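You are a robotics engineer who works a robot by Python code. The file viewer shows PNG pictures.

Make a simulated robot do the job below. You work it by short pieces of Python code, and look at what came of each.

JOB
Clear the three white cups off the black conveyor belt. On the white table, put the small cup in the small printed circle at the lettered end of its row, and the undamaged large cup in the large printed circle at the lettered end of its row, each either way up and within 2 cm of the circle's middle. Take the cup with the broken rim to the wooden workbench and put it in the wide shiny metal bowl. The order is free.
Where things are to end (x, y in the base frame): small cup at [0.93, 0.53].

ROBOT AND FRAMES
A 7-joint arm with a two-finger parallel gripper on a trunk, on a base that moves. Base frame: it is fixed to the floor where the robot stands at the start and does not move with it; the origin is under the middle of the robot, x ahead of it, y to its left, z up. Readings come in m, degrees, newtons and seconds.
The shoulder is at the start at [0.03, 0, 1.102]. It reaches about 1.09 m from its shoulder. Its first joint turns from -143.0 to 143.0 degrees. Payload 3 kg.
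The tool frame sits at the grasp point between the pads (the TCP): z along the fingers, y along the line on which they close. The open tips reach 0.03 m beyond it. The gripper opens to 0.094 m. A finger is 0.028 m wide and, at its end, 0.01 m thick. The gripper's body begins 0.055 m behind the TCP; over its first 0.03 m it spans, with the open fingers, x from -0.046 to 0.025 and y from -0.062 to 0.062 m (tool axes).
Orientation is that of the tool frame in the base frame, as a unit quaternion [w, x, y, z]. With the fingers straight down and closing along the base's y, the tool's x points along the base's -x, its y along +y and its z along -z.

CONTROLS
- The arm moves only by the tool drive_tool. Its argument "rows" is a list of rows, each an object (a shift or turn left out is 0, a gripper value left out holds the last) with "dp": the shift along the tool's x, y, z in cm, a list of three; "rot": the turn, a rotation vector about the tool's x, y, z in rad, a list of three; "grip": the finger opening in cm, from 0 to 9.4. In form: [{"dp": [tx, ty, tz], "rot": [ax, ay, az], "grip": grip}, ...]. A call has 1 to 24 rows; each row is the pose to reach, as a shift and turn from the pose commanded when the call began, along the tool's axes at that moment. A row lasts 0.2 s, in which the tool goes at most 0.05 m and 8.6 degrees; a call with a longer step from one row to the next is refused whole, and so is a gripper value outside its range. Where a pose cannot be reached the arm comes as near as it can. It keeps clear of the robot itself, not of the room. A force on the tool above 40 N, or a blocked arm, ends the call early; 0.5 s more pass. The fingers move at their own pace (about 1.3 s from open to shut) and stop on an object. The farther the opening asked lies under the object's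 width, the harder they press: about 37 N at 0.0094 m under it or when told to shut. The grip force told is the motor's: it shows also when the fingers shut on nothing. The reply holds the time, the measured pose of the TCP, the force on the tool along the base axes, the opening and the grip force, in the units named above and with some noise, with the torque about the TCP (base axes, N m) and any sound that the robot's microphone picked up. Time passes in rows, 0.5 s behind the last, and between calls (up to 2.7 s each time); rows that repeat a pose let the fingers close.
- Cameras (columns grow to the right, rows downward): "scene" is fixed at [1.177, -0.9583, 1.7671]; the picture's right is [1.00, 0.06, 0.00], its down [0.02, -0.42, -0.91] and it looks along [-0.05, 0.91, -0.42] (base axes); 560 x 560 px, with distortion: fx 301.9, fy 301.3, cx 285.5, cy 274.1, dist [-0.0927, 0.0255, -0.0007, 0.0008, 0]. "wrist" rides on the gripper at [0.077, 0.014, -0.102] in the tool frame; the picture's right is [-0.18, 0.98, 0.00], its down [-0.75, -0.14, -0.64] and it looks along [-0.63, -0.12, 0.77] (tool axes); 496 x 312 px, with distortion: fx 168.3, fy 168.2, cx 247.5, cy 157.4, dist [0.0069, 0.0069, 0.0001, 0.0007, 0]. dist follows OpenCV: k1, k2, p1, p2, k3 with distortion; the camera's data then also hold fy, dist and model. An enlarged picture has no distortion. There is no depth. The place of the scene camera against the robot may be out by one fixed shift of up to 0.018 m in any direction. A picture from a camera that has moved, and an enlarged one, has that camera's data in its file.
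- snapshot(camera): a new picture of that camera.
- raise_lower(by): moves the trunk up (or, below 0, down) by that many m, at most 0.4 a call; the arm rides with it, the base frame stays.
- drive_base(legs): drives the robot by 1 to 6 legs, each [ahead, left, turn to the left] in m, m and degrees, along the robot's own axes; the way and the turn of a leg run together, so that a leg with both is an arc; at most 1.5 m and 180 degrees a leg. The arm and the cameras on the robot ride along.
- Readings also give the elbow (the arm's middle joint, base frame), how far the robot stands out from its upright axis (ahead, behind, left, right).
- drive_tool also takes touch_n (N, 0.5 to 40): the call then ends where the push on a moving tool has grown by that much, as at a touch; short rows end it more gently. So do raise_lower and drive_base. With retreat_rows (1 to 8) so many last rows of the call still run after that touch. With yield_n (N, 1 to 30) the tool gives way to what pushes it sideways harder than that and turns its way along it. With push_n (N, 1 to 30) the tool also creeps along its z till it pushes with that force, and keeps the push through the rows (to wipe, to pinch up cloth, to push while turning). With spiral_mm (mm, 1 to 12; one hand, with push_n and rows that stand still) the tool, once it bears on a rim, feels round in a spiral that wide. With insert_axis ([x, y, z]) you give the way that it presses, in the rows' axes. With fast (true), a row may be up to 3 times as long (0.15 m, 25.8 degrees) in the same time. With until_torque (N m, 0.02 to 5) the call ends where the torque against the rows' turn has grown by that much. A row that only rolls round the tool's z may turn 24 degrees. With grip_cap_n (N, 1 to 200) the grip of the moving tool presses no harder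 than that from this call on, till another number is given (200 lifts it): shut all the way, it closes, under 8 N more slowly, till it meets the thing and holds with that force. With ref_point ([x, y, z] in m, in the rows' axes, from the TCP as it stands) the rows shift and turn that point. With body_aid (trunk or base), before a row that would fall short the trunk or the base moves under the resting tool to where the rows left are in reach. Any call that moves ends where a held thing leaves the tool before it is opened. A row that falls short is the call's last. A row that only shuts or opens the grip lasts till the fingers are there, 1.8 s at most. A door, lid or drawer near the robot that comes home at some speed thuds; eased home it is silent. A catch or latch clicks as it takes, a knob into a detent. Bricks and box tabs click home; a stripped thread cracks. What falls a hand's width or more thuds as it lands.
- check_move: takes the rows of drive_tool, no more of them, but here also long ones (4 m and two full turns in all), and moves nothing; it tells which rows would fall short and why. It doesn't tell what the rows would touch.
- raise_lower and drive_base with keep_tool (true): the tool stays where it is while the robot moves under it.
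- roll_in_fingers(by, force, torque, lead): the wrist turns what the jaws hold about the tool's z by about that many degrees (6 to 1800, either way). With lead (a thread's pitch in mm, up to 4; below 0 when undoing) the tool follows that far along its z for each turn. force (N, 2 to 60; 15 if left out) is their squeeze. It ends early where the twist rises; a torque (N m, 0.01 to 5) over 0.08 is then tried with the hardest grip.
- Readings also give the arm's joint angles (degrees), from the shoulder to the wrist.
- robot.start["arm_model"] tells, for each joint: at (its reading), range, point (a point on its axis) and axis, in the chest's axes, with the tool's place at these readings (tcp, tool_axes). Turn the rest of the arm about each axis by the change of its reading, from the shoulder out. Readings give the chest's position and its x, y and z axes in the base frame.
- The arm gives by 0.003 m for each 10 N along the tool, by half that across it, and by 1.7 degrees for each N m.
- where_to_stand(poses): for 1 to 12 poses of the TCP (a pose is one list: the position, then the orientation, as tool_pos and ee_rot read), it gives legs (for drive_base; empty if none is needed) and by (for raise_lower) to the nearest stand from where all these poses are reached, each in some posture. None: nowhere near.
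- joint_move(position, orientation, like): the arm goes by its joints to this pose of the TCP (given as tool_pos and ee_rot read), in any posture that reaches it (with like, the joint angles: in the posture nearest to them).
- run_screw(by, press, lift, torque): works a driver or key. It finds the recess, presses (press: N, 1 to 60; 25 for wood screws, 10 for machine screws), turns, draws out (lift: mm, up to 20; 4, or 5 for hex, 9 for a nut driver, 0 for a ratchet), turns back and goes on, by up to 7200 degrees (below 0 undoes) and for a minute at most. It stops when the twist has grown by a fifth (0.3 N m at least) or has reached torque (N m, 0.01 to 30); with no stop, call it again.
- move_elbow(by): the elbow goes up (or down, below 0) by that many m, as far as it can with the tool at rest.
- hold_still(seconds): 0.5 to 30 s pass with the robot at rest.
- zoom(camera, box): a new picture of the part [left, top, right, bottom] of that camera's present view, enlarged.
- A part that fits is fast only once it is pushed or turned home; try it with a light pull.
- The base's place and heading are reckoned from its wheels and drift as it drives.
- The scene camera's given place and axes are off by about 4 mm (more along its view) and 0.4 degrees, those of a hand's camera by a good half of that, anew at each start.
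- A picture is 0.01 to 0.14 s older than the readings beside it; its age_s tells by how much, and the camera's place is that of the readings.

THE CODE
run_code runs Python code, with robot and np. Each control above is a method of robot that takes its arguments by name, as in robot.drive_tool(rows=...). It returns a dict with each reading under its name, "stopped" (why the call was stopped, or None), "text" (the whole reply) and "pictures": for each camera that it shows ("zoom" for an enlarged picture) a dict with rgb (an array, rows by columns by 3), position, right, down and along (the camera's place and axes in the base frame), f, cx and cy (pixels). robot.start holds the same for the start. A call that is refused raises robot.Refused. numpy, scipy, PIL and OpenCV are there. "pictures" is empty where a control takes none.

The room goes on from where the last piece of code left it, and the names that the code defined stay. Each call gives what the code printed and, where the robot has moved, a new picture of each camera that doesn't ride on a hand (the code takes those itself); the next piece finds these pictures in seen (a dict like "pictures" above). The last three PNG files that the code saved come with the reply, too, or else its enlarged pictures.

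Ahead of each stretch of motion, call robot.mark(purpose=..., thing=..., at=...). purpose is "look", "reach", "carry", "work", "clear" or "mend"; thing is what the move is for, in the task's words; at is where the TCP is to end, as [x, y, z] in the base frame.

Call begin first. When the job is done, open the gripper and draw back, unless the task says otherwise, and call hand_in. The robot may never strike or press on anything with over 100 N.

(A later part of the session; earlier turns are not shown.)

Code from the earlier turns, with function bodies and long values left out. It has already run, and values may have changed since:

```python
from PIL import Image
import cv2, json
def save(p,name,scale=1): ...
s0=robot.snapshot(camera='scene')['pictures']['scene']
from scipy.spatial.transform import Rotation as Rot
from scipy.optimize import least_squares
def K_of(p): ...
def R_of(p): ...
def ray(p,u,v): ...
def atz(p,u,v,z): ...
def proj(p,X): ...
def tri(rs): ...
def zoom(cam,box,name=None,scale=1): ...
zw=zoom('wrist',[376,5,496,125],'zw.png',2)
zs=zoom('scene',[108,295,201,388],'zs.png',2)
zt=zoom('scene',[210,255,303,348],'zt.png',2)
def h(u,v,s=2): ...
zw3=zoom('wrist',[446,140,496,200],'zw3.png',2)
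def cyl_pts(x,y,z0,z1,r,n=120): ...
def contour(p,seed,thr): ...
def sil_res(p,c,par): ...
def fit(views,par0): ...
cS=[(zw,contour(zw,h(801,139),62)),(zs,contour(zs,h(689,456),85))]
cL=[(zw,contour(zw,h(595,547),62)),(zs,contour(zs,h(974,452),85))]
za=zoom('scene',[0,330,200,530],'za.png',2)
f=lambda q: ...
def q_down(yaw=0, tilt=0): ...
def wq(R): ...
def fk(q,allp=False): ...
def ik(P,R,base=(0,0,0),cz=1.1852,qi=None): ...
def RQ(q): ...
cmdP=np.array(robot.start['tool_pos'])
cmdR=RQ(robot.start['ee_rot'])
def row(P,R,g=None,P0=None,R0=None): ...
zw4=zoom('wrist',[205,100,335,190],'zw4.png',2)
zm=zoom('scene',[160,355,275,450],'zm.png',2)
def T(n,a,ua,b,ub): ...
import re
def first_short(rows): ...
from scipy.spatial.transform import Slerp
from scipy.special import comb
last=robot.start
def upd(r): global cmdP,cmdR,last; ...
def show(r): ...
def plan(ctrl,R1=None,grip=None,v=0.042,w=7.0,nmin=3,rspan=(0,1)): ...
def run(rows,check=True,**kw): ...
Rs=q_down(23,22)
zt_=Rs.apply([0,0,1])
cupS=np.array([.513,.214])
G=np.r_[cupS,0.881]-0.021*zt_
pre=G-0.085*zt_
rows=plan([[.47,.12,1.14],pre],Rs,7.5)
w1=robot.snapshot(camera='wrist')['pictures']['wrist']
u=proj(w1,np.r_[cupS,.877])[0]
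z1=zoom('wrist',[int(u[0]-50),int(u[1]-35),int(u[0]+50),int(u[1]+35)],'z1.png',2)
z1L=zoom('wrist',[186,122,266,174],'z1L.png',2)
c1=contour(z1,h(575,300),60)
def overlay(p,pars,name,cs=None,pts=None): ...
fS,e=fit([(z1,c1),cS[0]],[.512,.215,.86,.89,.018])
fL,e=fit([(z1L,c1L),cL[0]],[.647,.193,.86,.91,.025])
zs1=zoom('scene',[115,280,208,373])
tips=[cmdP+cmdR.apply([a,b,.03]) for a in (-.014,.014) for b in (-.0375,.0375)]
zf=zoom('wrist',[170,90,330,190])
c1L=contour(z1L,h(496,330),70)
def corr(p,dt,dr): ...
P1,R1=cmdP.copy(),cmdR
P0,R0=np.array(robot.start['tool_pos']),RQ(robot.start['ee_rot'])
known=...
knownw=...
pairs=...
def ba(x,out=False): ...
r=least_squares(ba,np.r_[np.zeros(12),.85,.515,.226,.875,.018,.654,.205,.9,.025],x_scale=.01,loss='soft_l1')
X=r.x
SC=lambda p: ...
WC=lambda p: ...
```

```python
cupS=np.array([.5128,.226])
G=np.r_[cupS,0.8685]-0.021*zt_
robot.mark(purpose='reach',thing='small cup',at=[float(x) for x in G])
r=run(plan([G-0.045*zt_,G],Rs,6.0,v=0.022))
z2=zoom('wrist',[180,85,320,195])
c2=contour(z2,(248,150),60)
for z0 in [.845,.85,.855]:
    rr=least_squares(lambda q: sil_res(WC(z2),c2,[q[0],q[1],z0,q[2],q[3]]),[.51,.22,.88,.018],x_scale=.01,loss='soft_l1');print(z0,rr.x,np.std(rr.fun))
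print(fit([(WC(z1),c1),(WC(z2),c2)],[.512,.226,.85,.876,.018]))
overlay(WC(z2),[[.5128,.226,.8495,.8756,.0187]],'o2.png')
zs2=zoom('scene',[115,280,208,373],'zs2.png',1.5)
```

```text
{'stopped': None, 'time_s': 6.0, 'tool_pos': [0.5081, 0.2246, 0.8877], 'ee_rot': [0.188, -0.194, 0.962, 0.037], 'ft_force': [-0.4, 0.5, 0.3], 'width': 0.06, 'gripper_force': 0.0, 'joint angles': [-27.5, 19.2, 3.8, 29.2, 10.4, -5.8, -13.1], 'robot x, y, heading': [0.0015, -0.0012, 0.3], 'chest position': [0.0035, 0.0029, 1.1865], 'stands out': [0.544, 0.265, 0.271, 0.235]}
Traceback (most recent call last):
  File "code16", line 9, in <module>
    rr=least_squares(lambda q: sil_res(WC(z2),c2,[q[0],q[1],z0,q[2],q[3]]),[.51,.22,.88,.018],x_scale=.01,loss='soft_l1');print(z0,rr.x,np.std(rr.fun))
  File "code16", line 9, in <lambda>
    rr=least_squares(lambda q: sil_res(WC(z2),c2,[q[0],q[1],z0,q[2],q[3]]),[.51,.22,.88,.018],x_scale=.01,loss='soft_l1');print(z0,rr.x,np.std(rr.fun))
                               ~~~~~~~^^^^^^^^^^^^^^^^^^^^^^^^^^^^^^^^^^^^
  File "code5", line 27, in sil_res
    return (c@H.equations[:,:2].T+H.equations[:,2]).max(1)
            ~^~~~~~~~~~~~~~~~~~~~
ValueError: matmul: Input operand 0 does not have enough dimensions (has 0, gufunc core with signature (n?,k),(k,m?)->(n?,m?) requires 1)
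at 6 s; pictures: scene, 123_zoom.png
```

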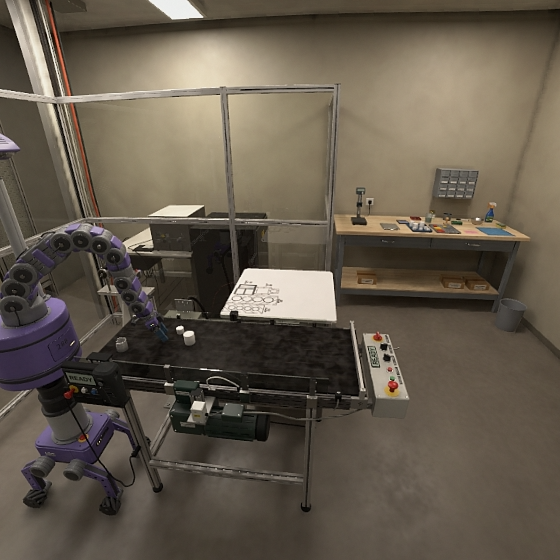

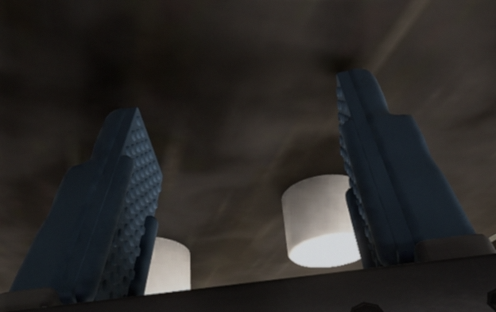

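```python
print(last['text'])
zs2=zoom('scene',[125,280,218,373],'zs2.png',2)
w2=robot.snapshot(camera='wrist')['pictures']['wrist'];save(w2,'w2.png',2)
z2=zoom('wrist',[235,130,315,185],'z2.png',2)
```

```text
time_s: 6.0
tool_pos: [0.5081, 0.2246, 0.8877]
ee_rot: [0.188, -0.194, 0.962, 0.037]
ft_force: [-0.4, 0.5, 0.3]
wrist_torque: [0.0, 0.03, 0.02]
width: 0.06
gripper_force: 0.0
joint angles: [-27.5, 19.2, 3.8, 29.2, 10.4, -5.8, -13.1]
elbow: [0.4044, 0.1596, 1.3317]
joints allow a turn about the tool's z of: [260.0, -270.0]
trunk travel left (down, up): [-0.193, 0.197]
robot x, y, heading: [0.0015, -0.0012, 0.3]
stands out: [0.544, 0.265, 0.271, 0.235]
chest position: [0.0035, 0.0029, 1.1865]
chest axes: [[1.0, 0.0, -0.0024], [0.0, 1.0, -0.0021], [0.0024, 0.0021, 1.0]]
at 6 s; pictures: zs2.png, w2.png, z2.png
```

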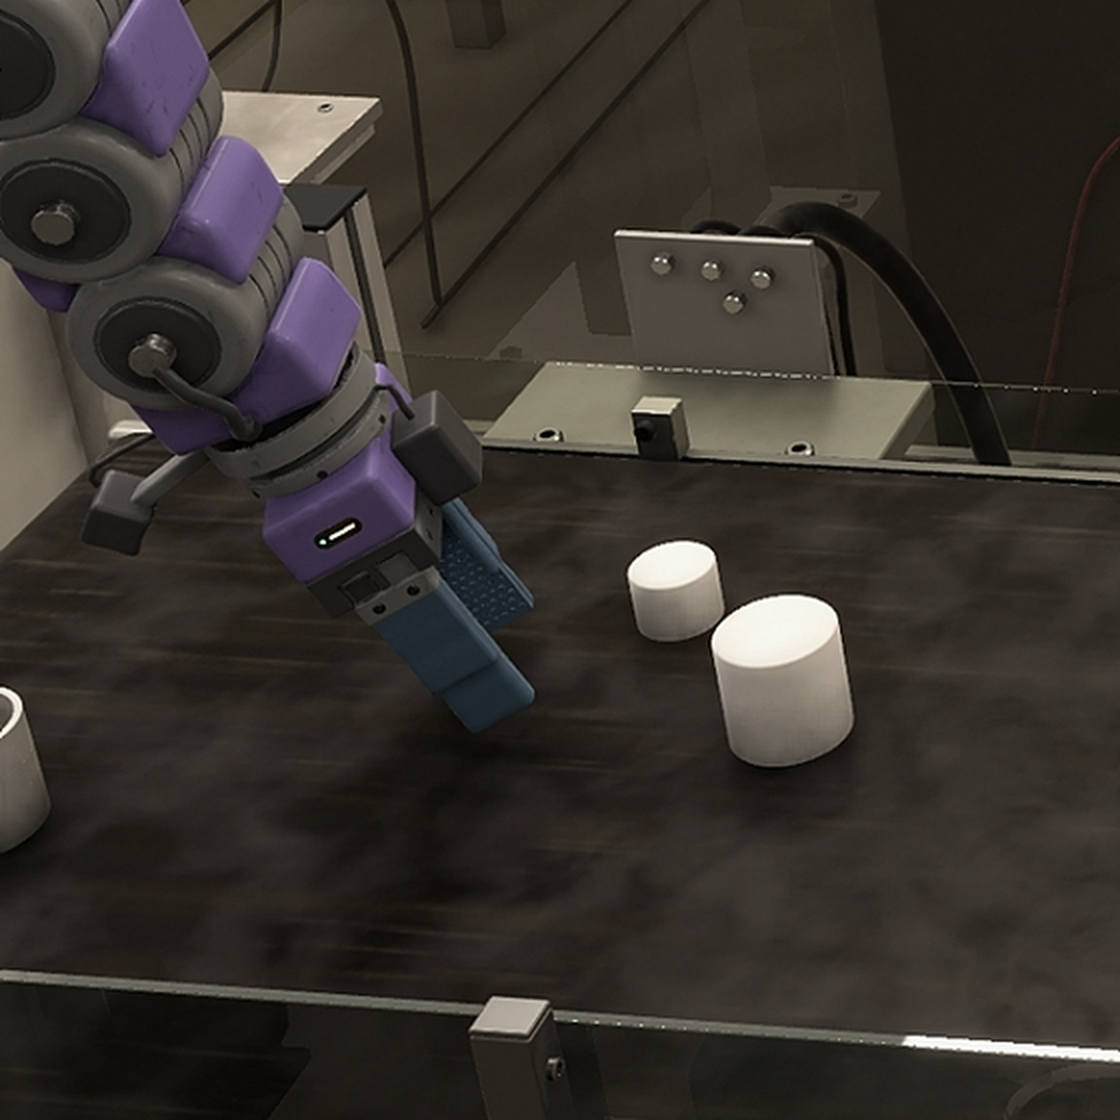

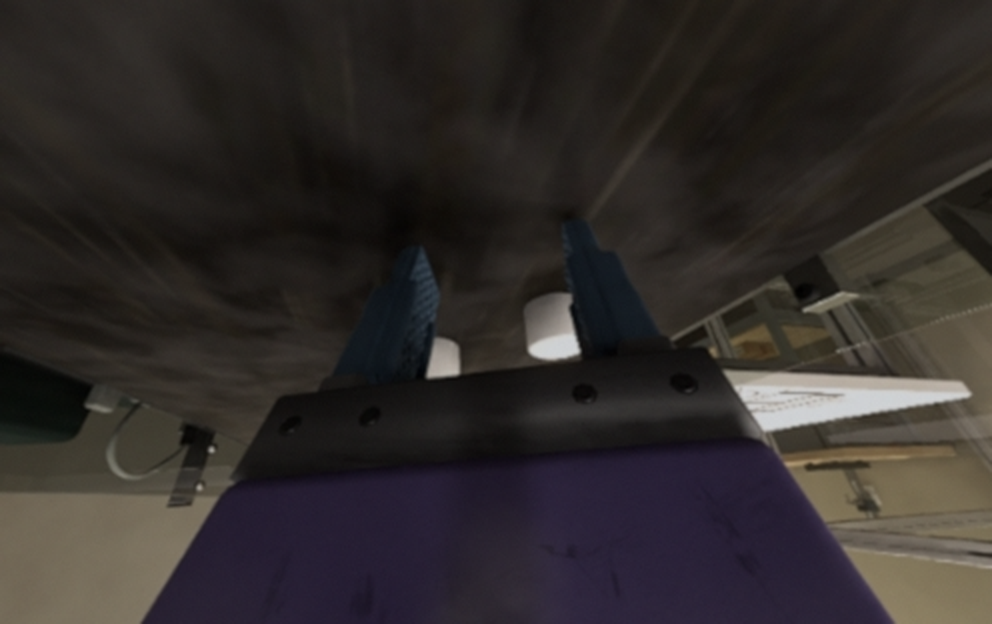

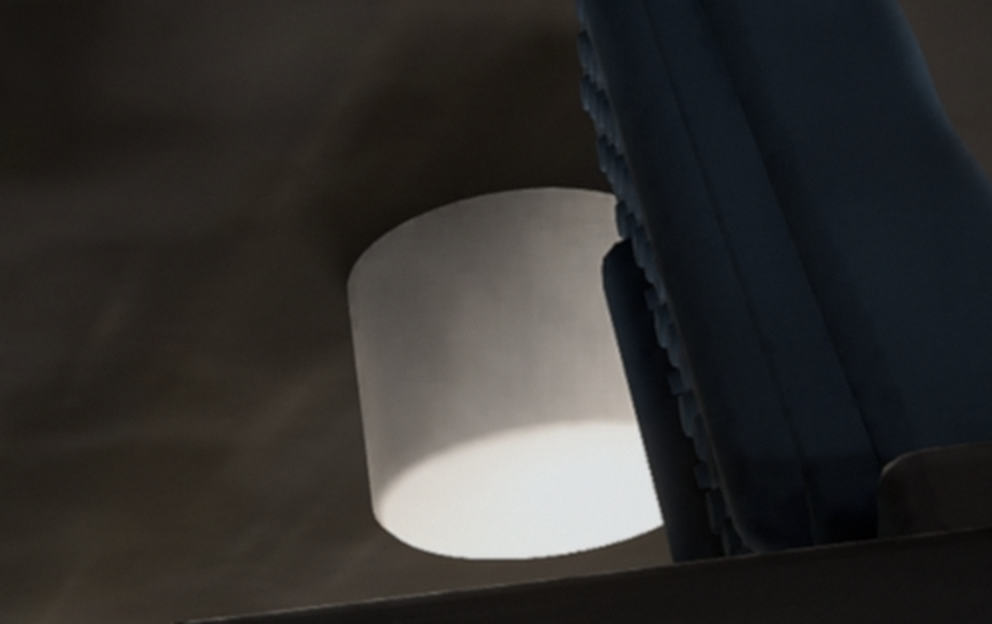

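```python
c2=contour(z2,h(500,400),62); c2=c2[c2[:,0]<290]
cs2=contour(zs2,h(672,570),85)
print(fit([(WC(z2),c2),(SC(zs2),cs2)],[.58,.28,.85,.876,.0187]))
for p,c in [(WC(z2),c2),(SC(zs2),cs2)]:
    rr=least_squares(lambda q: sil_res(p,c,[q[0],q[1],.8495,.8756,.0187]),[.58,.28],x_scale=.01,loss='soft_l1');print(rr.x,np.std(rr.fun))
rr=least_squares(lambda q: sil_res(WC(z2),c2,[q[0],q[1],q[2],q[2]+.0268,.0185]),[.58,.28,.85],x_scale=.01,loss='soft_l1');print(rr.x,np.std(rr.fun))
print('large',atz(SC(zs2),*h(775,631),.898))
```

```text
(array([0.5748, 0.2808, 0.8497, 0.8773, 0.0179]), np.float64(1.745862087381058))
[0.5758 0.282 ] 2.076404671842489
[0.575  0.2791] 1.7716216581837076
[0.5719 0.2804 0.8516] 0.625077486915893
large [0.6519 0.2032 0.898 ]
at 6 s; pictures: none, as the robot has not moved
```

```python
cupS=np.array([.5742,.2805])
Rs=q_down(26,22); zt_=Rs.apply([0,0,1])
fw=np.array([np.cos(np.radians(26)),np.sin(np.radians(26)),0]);up=np.array([0,0,1.])
G=np.r_[cupS,0.869]-0.021*zt_
robot.mark(purpose='mend',thing='small cup',at=[float(x) for x in G])
r=run(plan([G-0.065*fw+0.02*up,G-0.02*fw+0.02*up,G],Rs,7.0,v=0.02))
z3=zoom('wrist',[180,85,320,195],'z3.png',2)
zs3=zoom('scene',[125,280,218,373],'zs3.png',1.5)
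```

```text
{'stopped': None, 'time_s': 7.7, 'tool_pos': [0.5644, 0.2757, 0.8878], 'ee_rot': [0.185, -0.221, 0.956, 0.046], 'ft_force': [-0.8, 0.0, 1.0], 'width': 0.07, 'gripper_force': 0.0, 'joint angles': [-28.0, 21.2, 0.9, 24.1, 12.3, -0.8, -12.2], 'robot x, y, heading': [0.0015, -0.0012, 0.3], 'chest position': [0.0023, 0.003, 1.1865], 'stands out': [0.606, 0.265, 0.328, 0.235]}
at 8 s; pictures: scene, z3.png, zs3.png
```

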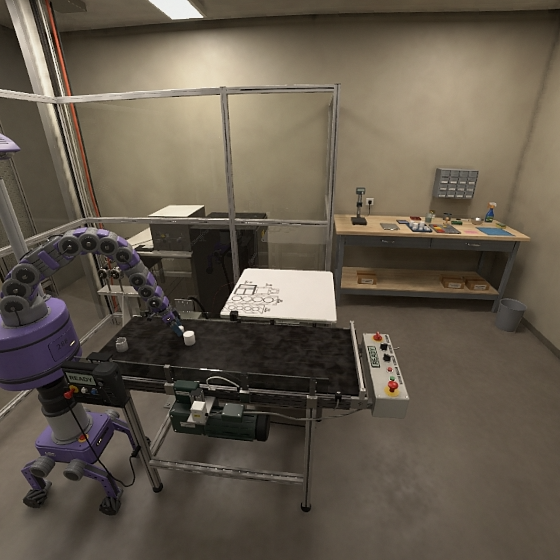

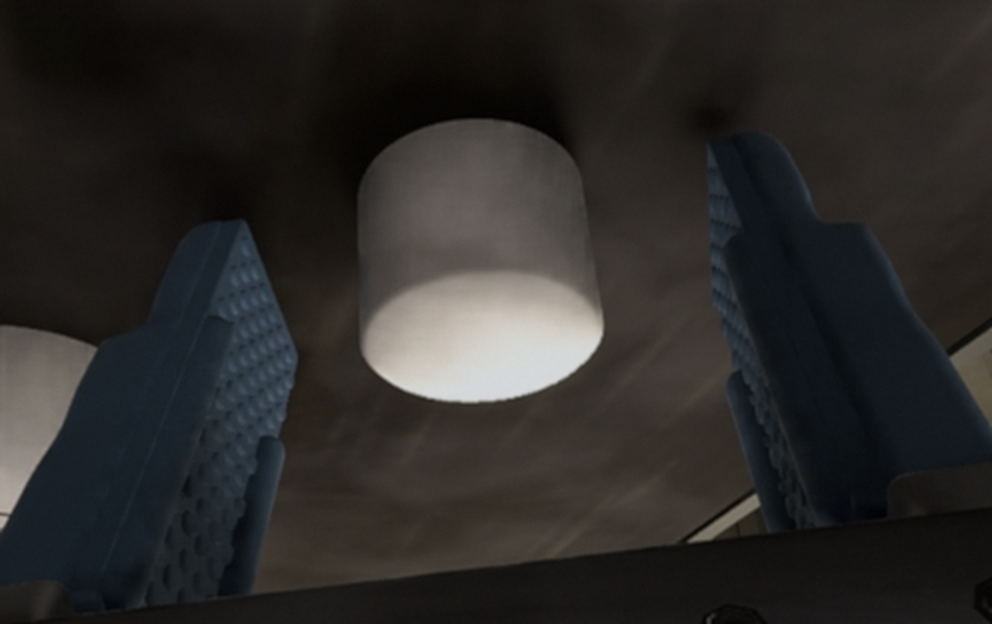

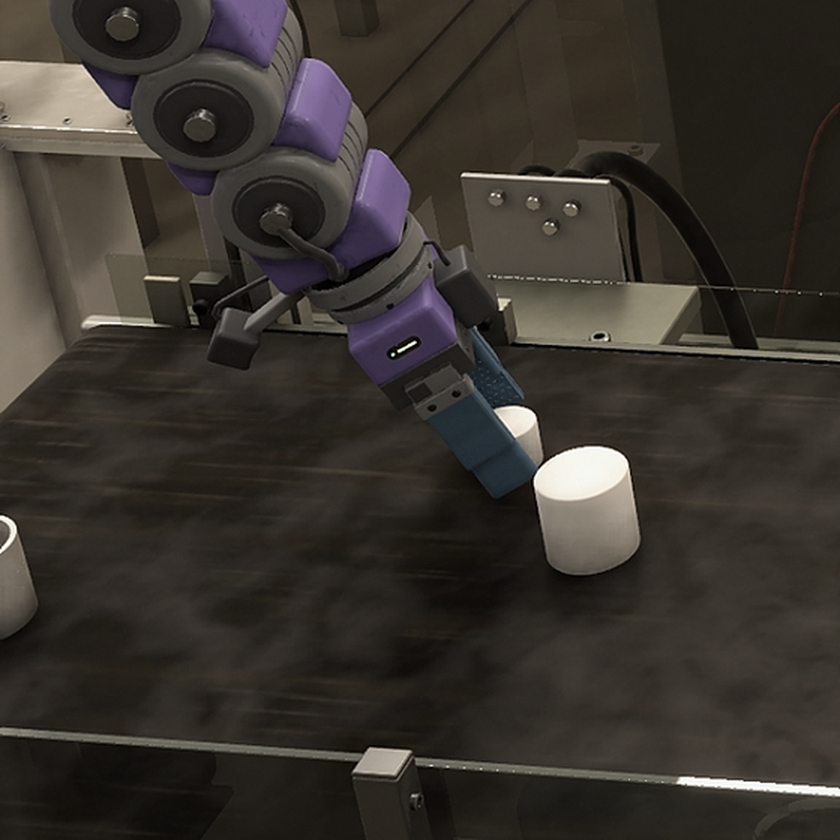

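```python
robot.mark(purpose='reach',thing='small cup',at=[float(x) for x in G])
r=run([{'grip':0}],check=False,grip_cap_n=18)
z4=zoom('wrist',[180,85,320,195],'z4.png',2)
gS=(cmdP.copy(),cmdR)
c3=contour(z3,h(480,300),52)
for rad in [.018,.0185]:
    rr=least_squares(lambda q: sil_res(WC(z3),c3,[q[0],q[1],q[2],q[3],rad]),[.575,.28,.85,.876],x_scale=.01,loss='soft_l1');print(rr.x,np.std(rr.fun))
```

```text
{'stopped': None, 'time_s': 9.7, 'tool_pos': [0.566, 0.2766, 0.889], 'ee_rot': [0.185, -0.222, 0.956, 0.043], 'ft_force': [-0.6, -0.6, -0.1], 'width': 0.0359, 'gripper_force': 15.6, 'joint angles': [-27.5, 21.2, 0.1, 24.1, 12.8, -0.6, -11.8], 'robot x, y, heading': [0.0015, -0.0012, 0.3], 'chest position': [0.0023, 0.0028, 1.1865], 'stands out': [0.599, 0.265, 0.32, 0.235]}
[0.5471 0.2759 0.8781 0.8943] 16.910616476018053
[0.5496 0.2769 0.876  0.8926] 16.913863939245385
at 10 s; pictures: scene, z4.png
```

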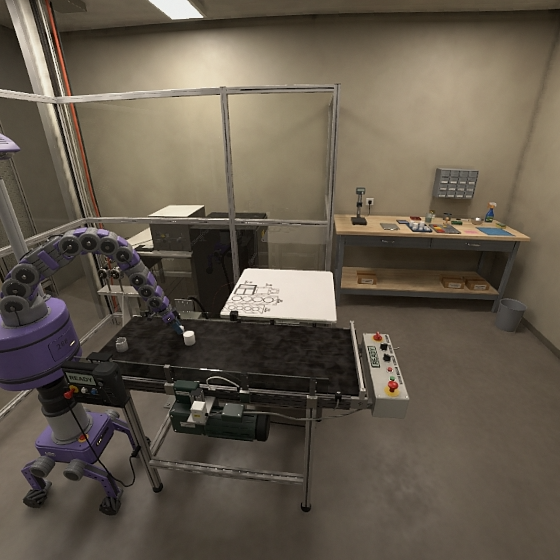

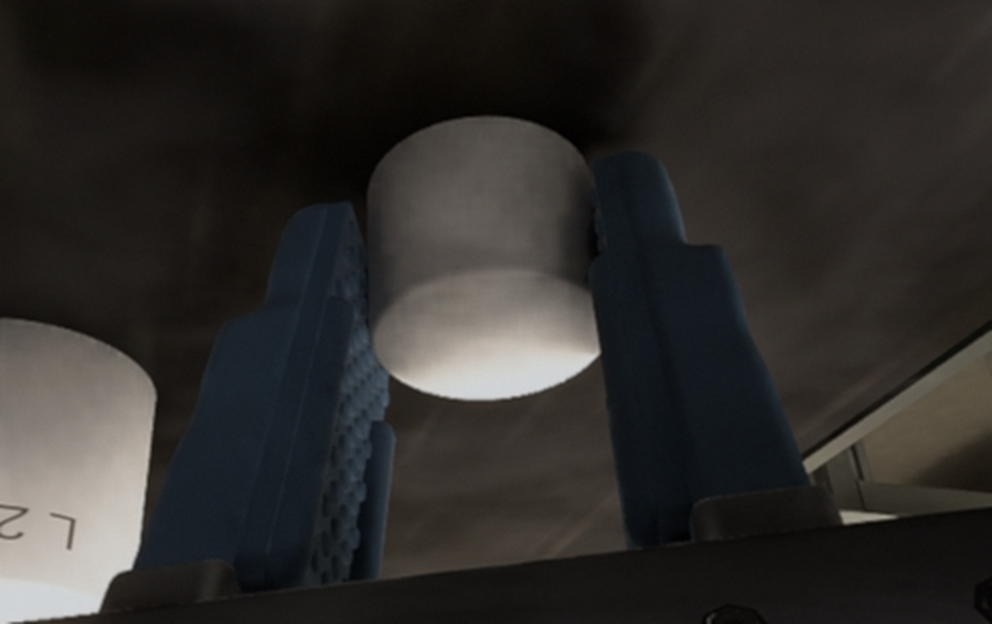

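```python
robot.mark(purpose='carry',thing='small cup',at=[0.938,0.532,0.886])
r=run(plan([cmdP+[-.01,-.005,.17],[.48,0,1.12]],q_down(0,22),rspan=(.15,1)))
z5=zoom('wrist',[180,85,320,195],'z5.png',2)
from scipy.spatial import ConvexHull
from scipy.ndimage import map_coordinates, gaussian_filter
def edge_pts(p,par,rng=10,n=90,minstep=10):
    im=np.asarray(p['rgb']).astype(float); g=gaussian_filter(np.log(im[...,0]+im[...,1]+im[...,2]+30),0.7)
    uv=proj(p,cyl_pts(*par)); H=ConvexHull(uv); V=uv[np.r_[H.vertices,H.vertices[0]]]
    s=np.r_[0,np.cumsum(np.linalg.norm(np.diff(V,axis=0),axis=1))]; ss=np.linspace(0,s[-1],n,endpoint=False)
    Q=np.c_[np.interp(ss,s,V[:,0]),np.interp(ss,s,V[:,1])]; Tn=np.roll(Q,-1,0)-np.roll(Q,1,0); N=np.c_[Tn[:,1],-Tn[:,0]];N/=np.linalg.norm(N,axis=1)[:,None]
    out=[];k=np.arange(-rng,rng+.01,.25)
    for q,nn in zip(Q,N):
        L=q+np.outer(k,nn); v=map_coordinates(g,[L[:,1],L[:,0]],order=1,mode='nearest'); d=-(v[4:]-v[:-4]); i=d.argmax()
        if d[i]>0.08: out.append(L[i+2])
    return np.array(out)
c3=edge_pts(WC(z3),[.5742,.2805,.85,.877,.0185])
for rad in [.018,.0185]:
    rr=least_squares(lambda q: sil_res(WC(z3),c3,[q[0],q[1],q[2],q[3],rad]),[.575,.28,.85,.876],x_scale=.01,loss='soft_l1');print(rr.x,np.std(rr.fun),len(c3))
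```

```text
{'stopped': None, 'time_s': 13.0, 'tool_pos': [0.4809, -0.0015, 1.1167], 'ee_rot': [0.19, 0.0, 0.982, 0.0], 'ft_force': [-1.1, -0.1, 0.2], 'width': 0.0359, 'gripper_force': 15.7, 'joint angles': [0.4, 5.4, -0.7, 33.9, 11.1, 2.1, -10.6], 'robot x, y, heading': [0.0015, -0.0011, 0.3], 'chest position': [0.003, 0.0011, 1.1853], 'stands out': [0.505, 0.265, 0.243, 0.235]}
[0.5726 0.2802 0.8515 0.8785] 0.38981598071875156 84
[0.5758 0.2813 0.8486 0.8764] 0.38981597896660175 84
at 13 s; pictures: scene, z5.png
```

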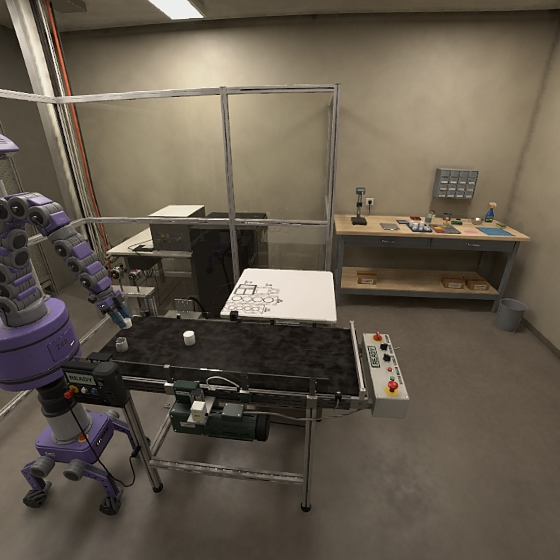

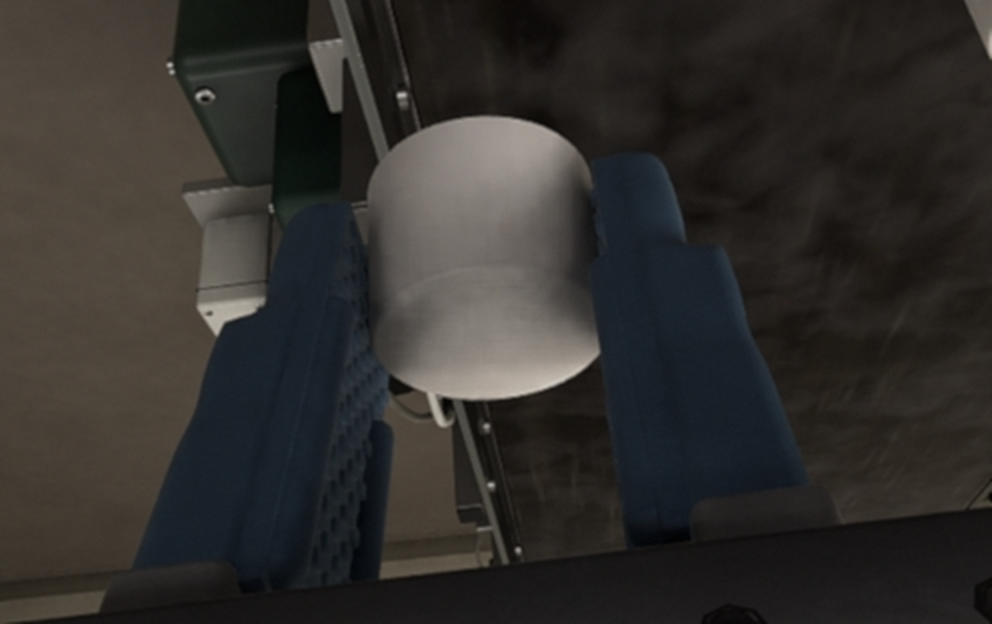

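```python
robot.mark(purpose='carry',thing='small cup',at=[0.938,0.532,0.886])
r=robot.drive_base(legs=[[-0.03,-0.60,0],[1.45,0,0],[0.94,0,90]]);upd(r);show(r)
w3=robot.snapshot(camera='wrist')['pictures']['wrist'];save(w3,'w3.png',2)
s3=robot.snapshot(camera='scene')['pictures']['scene'];save(s3,'s3.png',2)
```

```text
{'stopped': None, 'time_s': 27.8, 'tool_pos': [2.09, 0.4517, 1.1185], 'ee_rot': [0.138, -0.68, 0.708, 0.133], 'ft_force': [0.1, -0.9, -0.8], 'width': 0.0359, 'gripper_force': 15.9, 'joint angles': [0.4, 5.3, -0.6, 34.0, 11.1, 2.1, -10.7], 'robot x, y, heading': [2.0682, -0.0304, 87.7], 'chest position': [2.0693, -0.0253, 1.1857], 'stands out': [0.504, 0.298, 0.271, 0.251]}
at 28 s; pictures: scene, w3.png, s3.png
```

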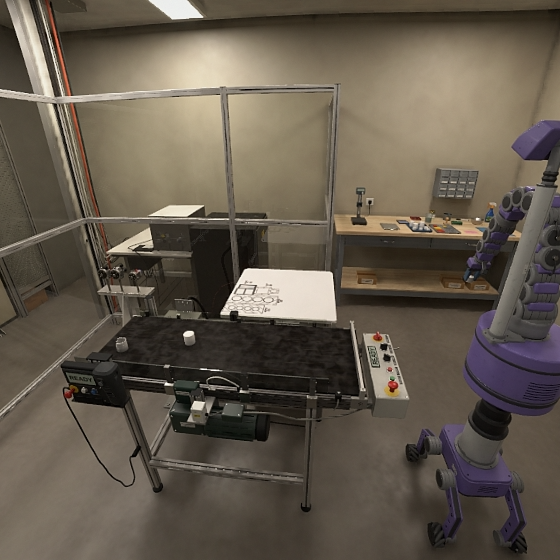

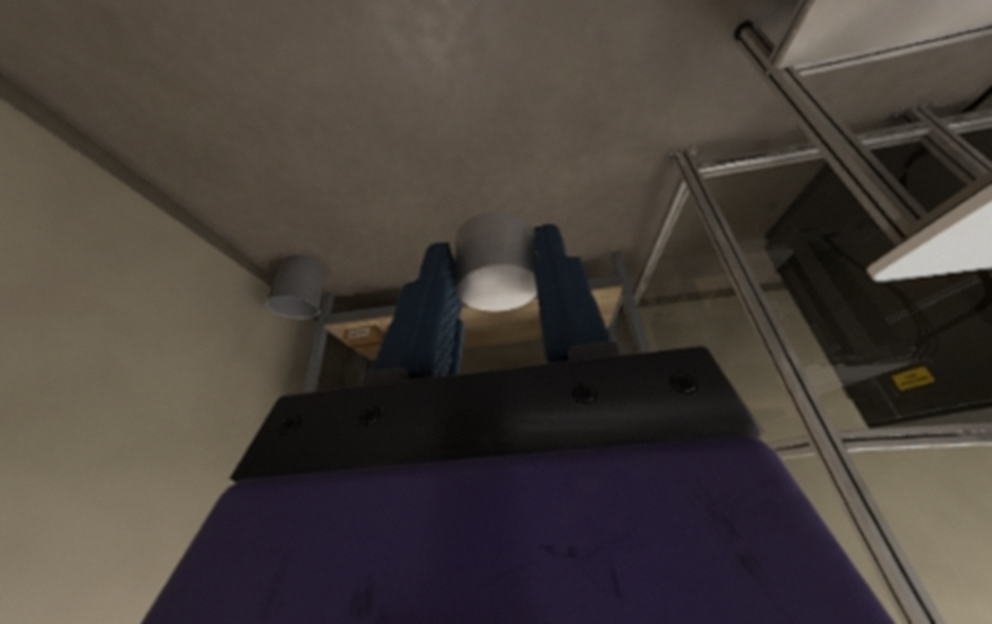

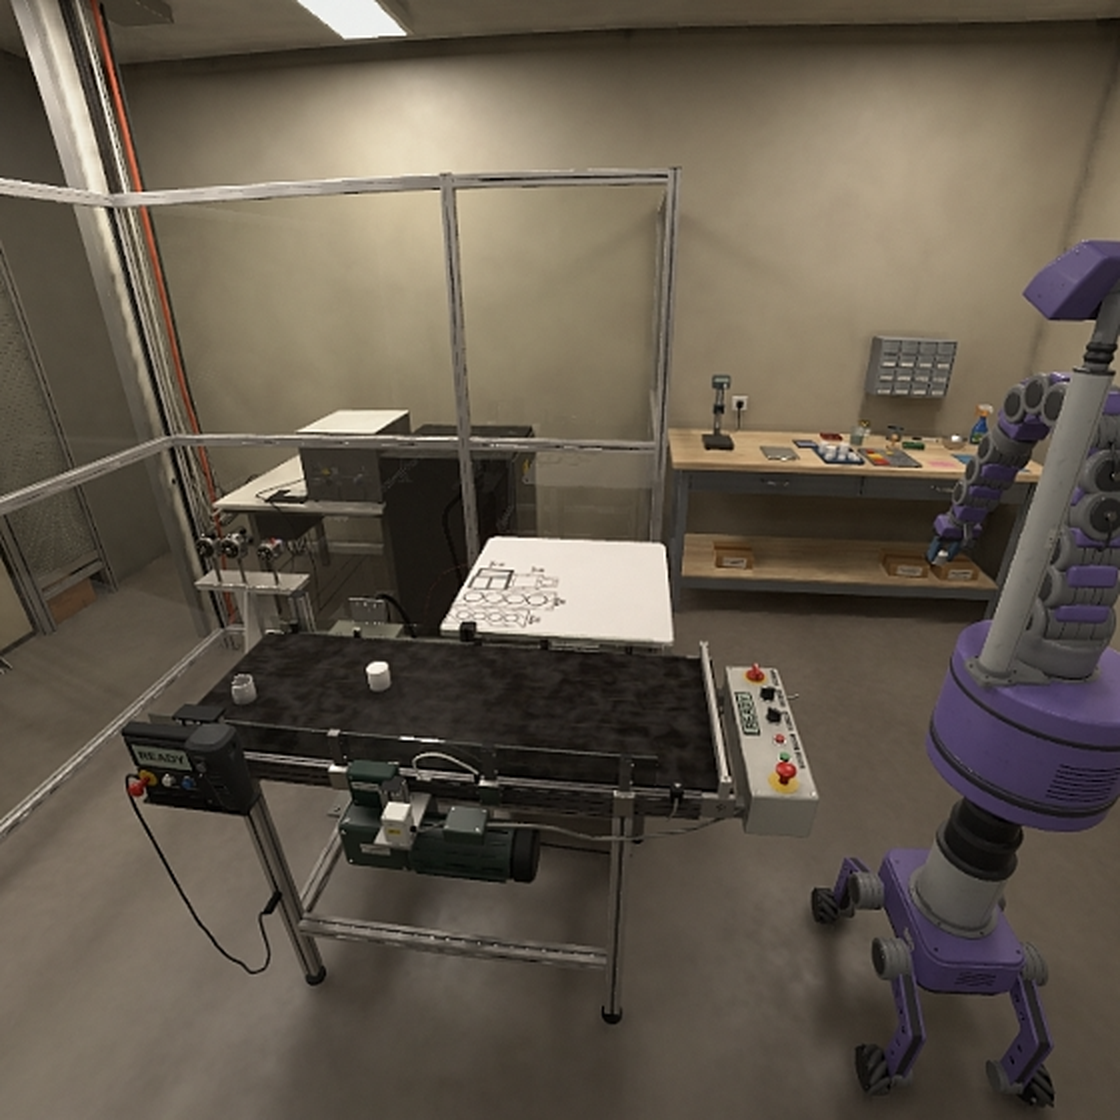

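```python
offS=gS[1].inv().apply(np.array([.5742,.2808,.850])-gS[0]); offS[1]=0; print('cup base in tool',offS)
def box_at(p,Xw,hw,hh=None):
    u=proj(p,Xw)[0]; hh=hw if hh is None else hh
    H,W=np.asarray(p['rgb']).shape[:2]
    x0=int(np.clip(u[0]-hw,0,W-2*hw)); y0=int(np.clip(u[1]-hh,0,H-2*hh))
    return [x0,y0,x0+2*hw,y0+2*hh]
cb=cmdP+cmdR.apply(offS)
zg=SC(zoom('scene',box_at(s3,cb,47)))
overlay(zg,[[cb[0],cb[1],cb[2],cb[2]+.027,.018]],'o1.png')
bx,by,bh=last['robot x, y, heading']
zb3=SC(zoom('scene',[390,370,560,560]))
overlay(zb3,[[bx,by,.6,.6,.1],[bx,by,.39,.39,.125]],'o2.png')
overlay(SC(za),[[0.0015,-.0012,.6,.6,.1],[0.0015,-.0012,.39,.39,.125]],'o3.png')
for n,uv in [('tableNE',(667,543)),('tableSE',(674,641)),('panelNE',(778,668)),('hook',(798,695)),('endbar',(704,643))]: print(n,atz(SC(s0),*h(*uv),.847))
print('lc',atz(SC(zt),*h(706,537),.846),'sc',atz(SC(zt),*h(554,645),.846))
```

```text
cup base in tool [0.006  0.     0.0396]
tableNE [1.4287 1.0863 0.847 ]
tableSE [1.3901 0.4377 0.847 ]
panelNE [1.6456 0.3235 0.847 ]
hook [1.667  0.2151 0.847 ]
endbar [1.471  0.4313 0.847 ]
lc [0.9937 0.6422 0.846 ] sc [0.9307 0.5339 0.846 ]
at 28 s; pictures: o1.png, o2.png, o3.png
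```

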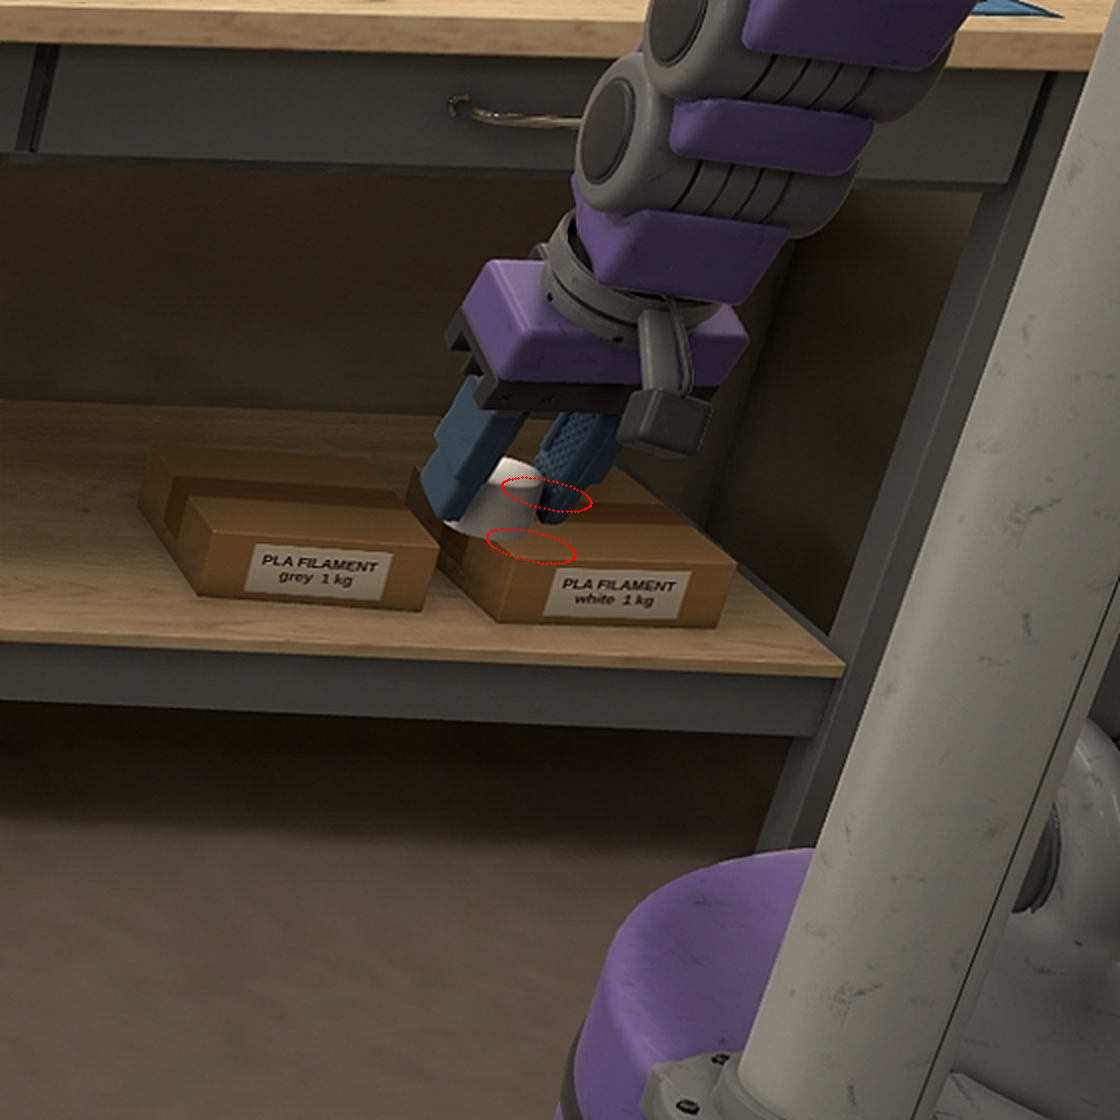

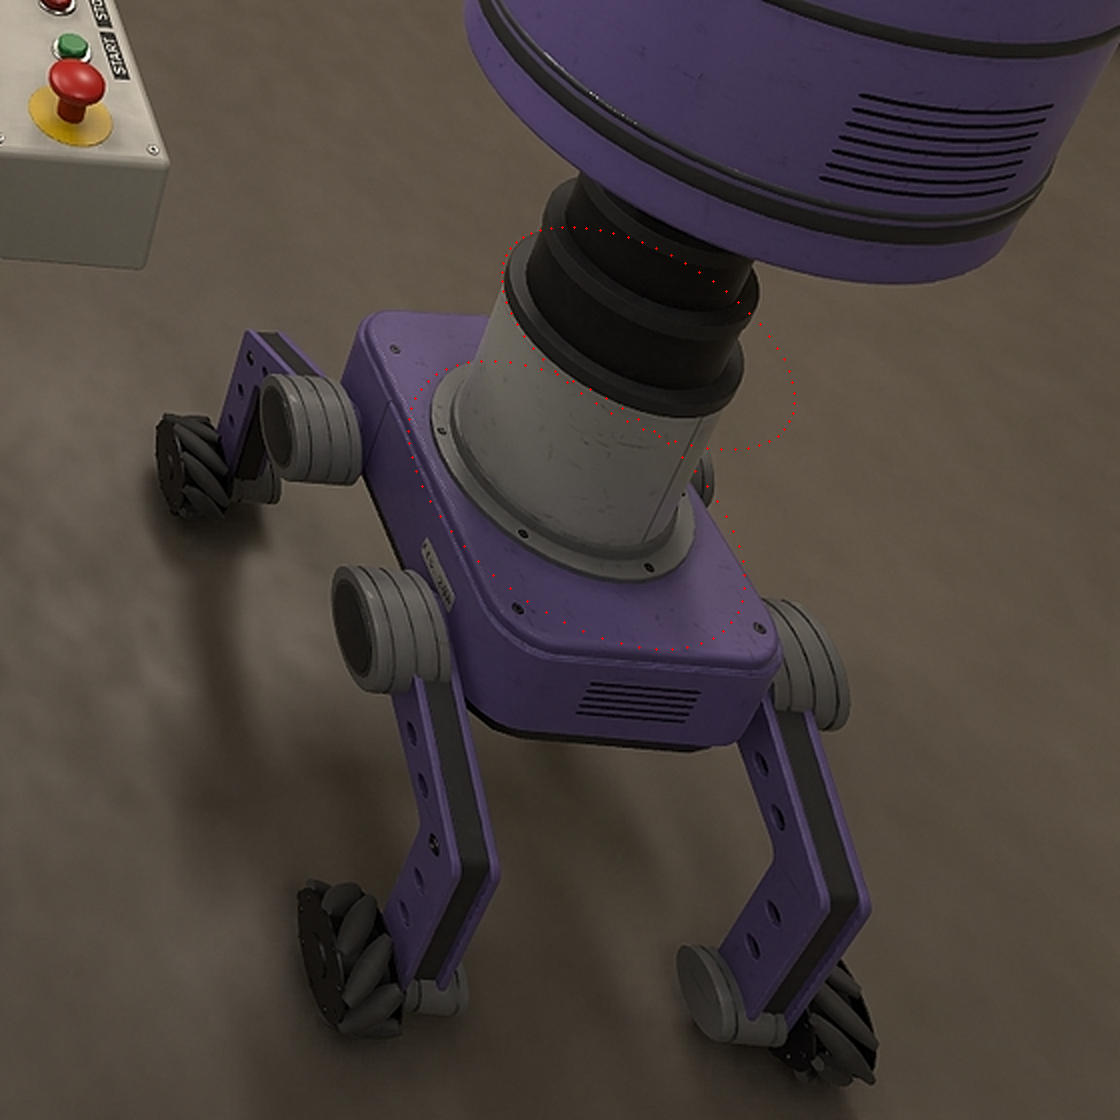

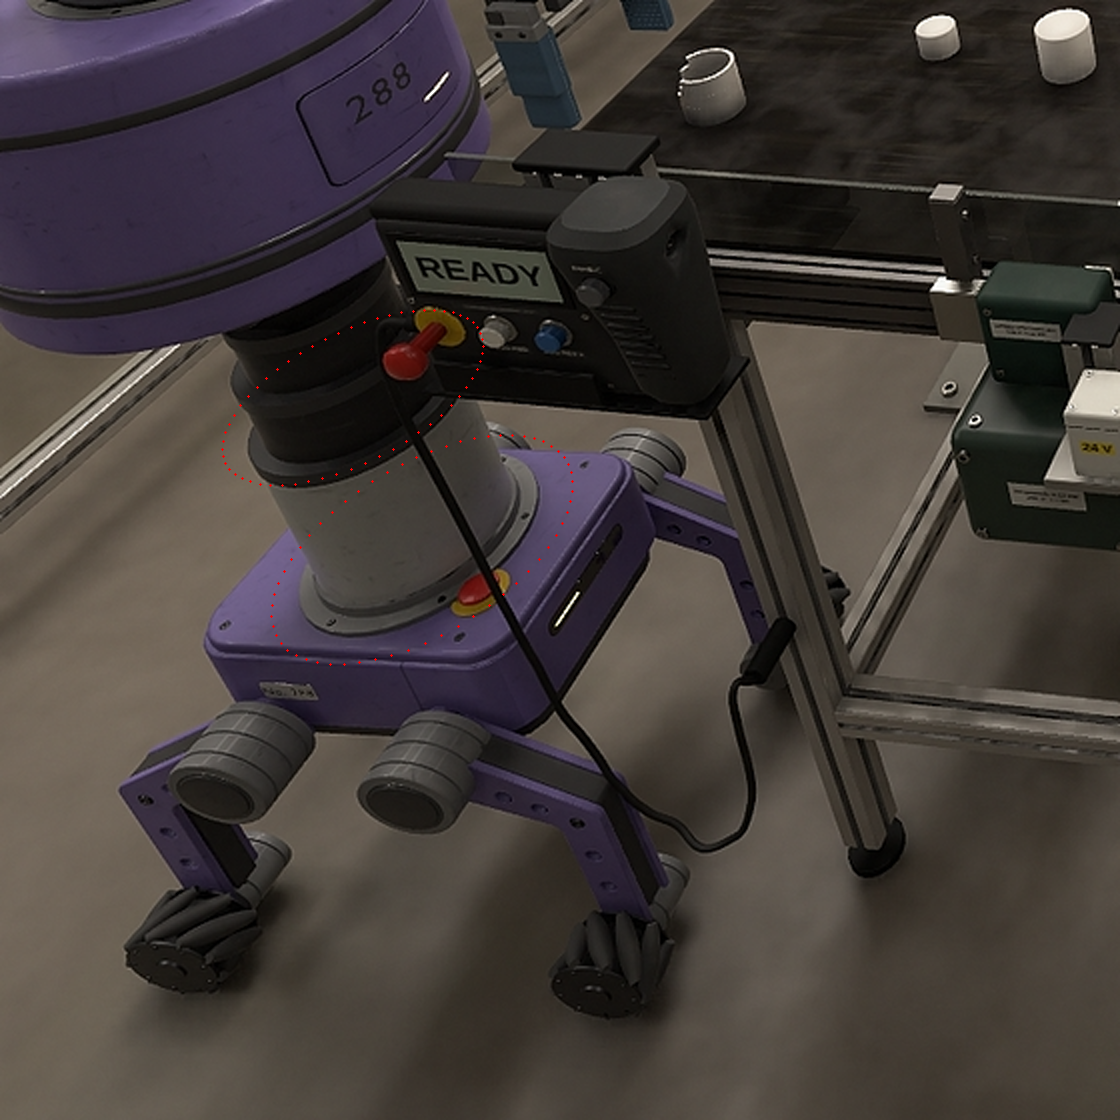

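```python
def f(q):
    a,b,z=q
    return np.concatenate([proj(SC(za),[.0015+sx*a,-.0012+sy*b,z])[0]-h(*uv) for (sx,sy),uv in [((-1,-1),(225,624)),((1,-1),(459,637)),((1,1),(584,464))]])
rr=least_squares(f,[.1,.1,.39]);SCR=rr.x;print(SCR,rr.fun)
def Rz(d): return Rot.from_euler('z',d,degrees=True)
def to_local(P,b): return Rz(-b[2]).apply(np.array(P,float)-[b[0],b[1],0])
def from_local(P,b): return Rz(b[2]).apply(np.array(P,float))+[b[0],b[1],0]
def screw(sx,sy): return np.array([sx*SCR[0],sy*SCR[1],SCR[2]])
def localise(obs,b0):
    rr=least_squares(lambda b: np.concatenate([(proj(p,from_local(L,b))[0]-h(*uv))/p['f']*1000 for p,uv,L in obs]),b0,x_scale=[.01,.01,1])
    print('true base',rr.x,'res mrad',rr.fun.round(1)); return rr.x
od=last['robot x, y, heading']
bt=localise([(zb3,(395,349),screw(1,1)),(zb3,(518,608),screw(-1,1)),(zb3,(759,628),screw(-1,-1)),(zg,(499,473),to_local(cb+[0,0,.027],od))],od)
def step(b,leg):
    a,l,t=leg; th=np.radians(t)
    if abs(th)<1e-6: d=np.array([a,l])
    else: d=np.array([[np.sin(th),-(1-np.cos(th))],[1-np.cos(th),np.sin(th)]])@np.array([a,l])/th
    p=from_local([d[0],d[1],0],b); return np.array([p[0],p[1],b[2]+t])
def leg_to(b,g):
    t=(g[2]-b[2]+180)%360-180; th=np.radians(t); d=to_local([g[0],g[1],0],b)[:2]
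    if abs(th)>1e-6: d=np.linalg.solve(np.array([[np.sin(th),-(1-np.cos(th))],[1-np.cos(th),np.sin(th)]])/th,d)
    return [round(float(d[0]),3),round(float(d[1]),3),round(float(t),1)]
def route(b,gs):
    legs=[]
    for g in gs: legs.append(leg_to(b,g)); b=step(b,legs[-1])
    return legs
OBS={'conv':[(0.22,-0.05),(1.45,-0.12),(1.48,0.44),(0.25,0.45)],'panel':[(1.45,-0.12),(1.62,-0.12),(1.68,0.2),(1.65,0.33),(1.47,.33)],
     'table':[(0.74,0.45),(1.39,0.43),(1.43,1.09),(0.76,1.11)],'motor':[(0.68,-0.21),(1.08,-0.22),(1.08,-0.05),(0.68,-0.05)],
     'pendant':[(0.26,-0.25),(0.5,-0.2),(0.5,-0.05),(0.26,-0.05)],'bench':[(1.55,2.05),(3.45,1.92),(3.5,2.7),(1.6,2.8)],'bin':[(3.2,1.55),(3.55,1.55),(3.55,1.9),(3.2,1.9)],'fence':[(1.4,1.4),(1.52,1.4),(1.55,2.8),(1.4,2.8)]}
FP=np.array([[x,y] for x in np.linspace(-.27,.265,8) for y in (-.235,.245)]+[[x,y] for x in (-.27,.265) for y in np.linspace(-.235,.245,8)])
def clearance(b,legs):
    out={k:9 for k in OBS}
    for leg in legs:
        for s in np.linspace(0,1,25):
            bb=step(b,np.array(leg)*s); pts=from_local(np.c_[FP,np.zeros(len(FP))],bb)[:,:2]
            for k,poly in OBS.items():
                c=(np.array(poly)*1000).astype(np.float32)
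                out[k]=min(out[k],min(-cv2.pointPolygonTest(c,(float(p[0]*1000),float(p[1]*1000)),True)/1000 for p in pts))
        b=step(b,leg)
    return {k:round(v,3) for k,v in out.items() if v<.4},b
for gs in [[(2.03,0.42,95),(1.72,0.70,177)],[(2.04,0.40,90),(1.72,0.71,177)]]:
    L=route(bt,gs);print(L,clearance(bt,L))
```

```text
[0.1111 0.0987 0.3999] [ 5.5412 -0.218   1.2861 -0.7414  4.939  -4.8787]
true base [ 2.065  -0.024  89.3249] res mrad [-2.   3.8 -3.2 -1.5  4.4 -3.5  0.6  4.3]
[[0.445, 0.018, 5.7], [0.456, 0.015, 82.0]] ({'conv': 0.029, 'panel': 0.123, 'table': 0.046}, array([  1.7197,   0.7002, 177.0249]))
[[0.424, 0.028, 0.7], [0.49, 0.02, 87.0]] ({'conv': 0.039, 'panel': 0.115, 'table': 0.046}, array([  1.7203,   0.7098, 177.0249]))
at 28 s; pictures: none, as the robot has not moved
```

```python
robot.mark(purpose='carry',thing='small cup',at=[0.938,0.532,0.886])
r=robot.drive_base(legs=route(bt,[(2.04,0.40,90),(1.725,0.70,178)]));upd(r);show(r)
w4=robot.snapshot(camera='wrist')['pictures']['wrist'];save(w4,'w4.png',2)
cb=cmdP+cmdR.apply(offS);od=last['robot x, y, heading']
zg=SC(zoom('scene',box_at(s3,cb,47)))
overlay(zg,[[cb[0],cb[1],cb[2],cb[2]+.027,.018]],'o1.png')
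zb4=SC(zoom('scene',box_at(s3,[od[0],od[1],.3],65)))
overlay(zb4,[],'o2.png',pts=[from_local(screw(a,b),od) for a in (1,-1) for b in (1,-1)])
```

```text
{'stopped': None, 'time_s': 34.3, 'tool_pos': [1.2725, 0.7289, 1.1176], 'ee_rot': [-0.005, 0.981, -0.024, -0.191], 'ft_force': [-0.2, -0.6, -0.5], 'width': 0.0359, 'gripper_force': 15.8, 'joint angles': [0.5, 5.3, -0.6, 33.9, 11.1, 2.1, -10.7], 'robot x, y, heading': [1.7555, 0.7041, 177.1], 'chest position': [1.75, 0.7034, 1.1861], 'stands out': [0.504, 0.293, 0.271, 0.268]}
at 34 s; pictures: scene, w4.png, o1.png, o2.png
```

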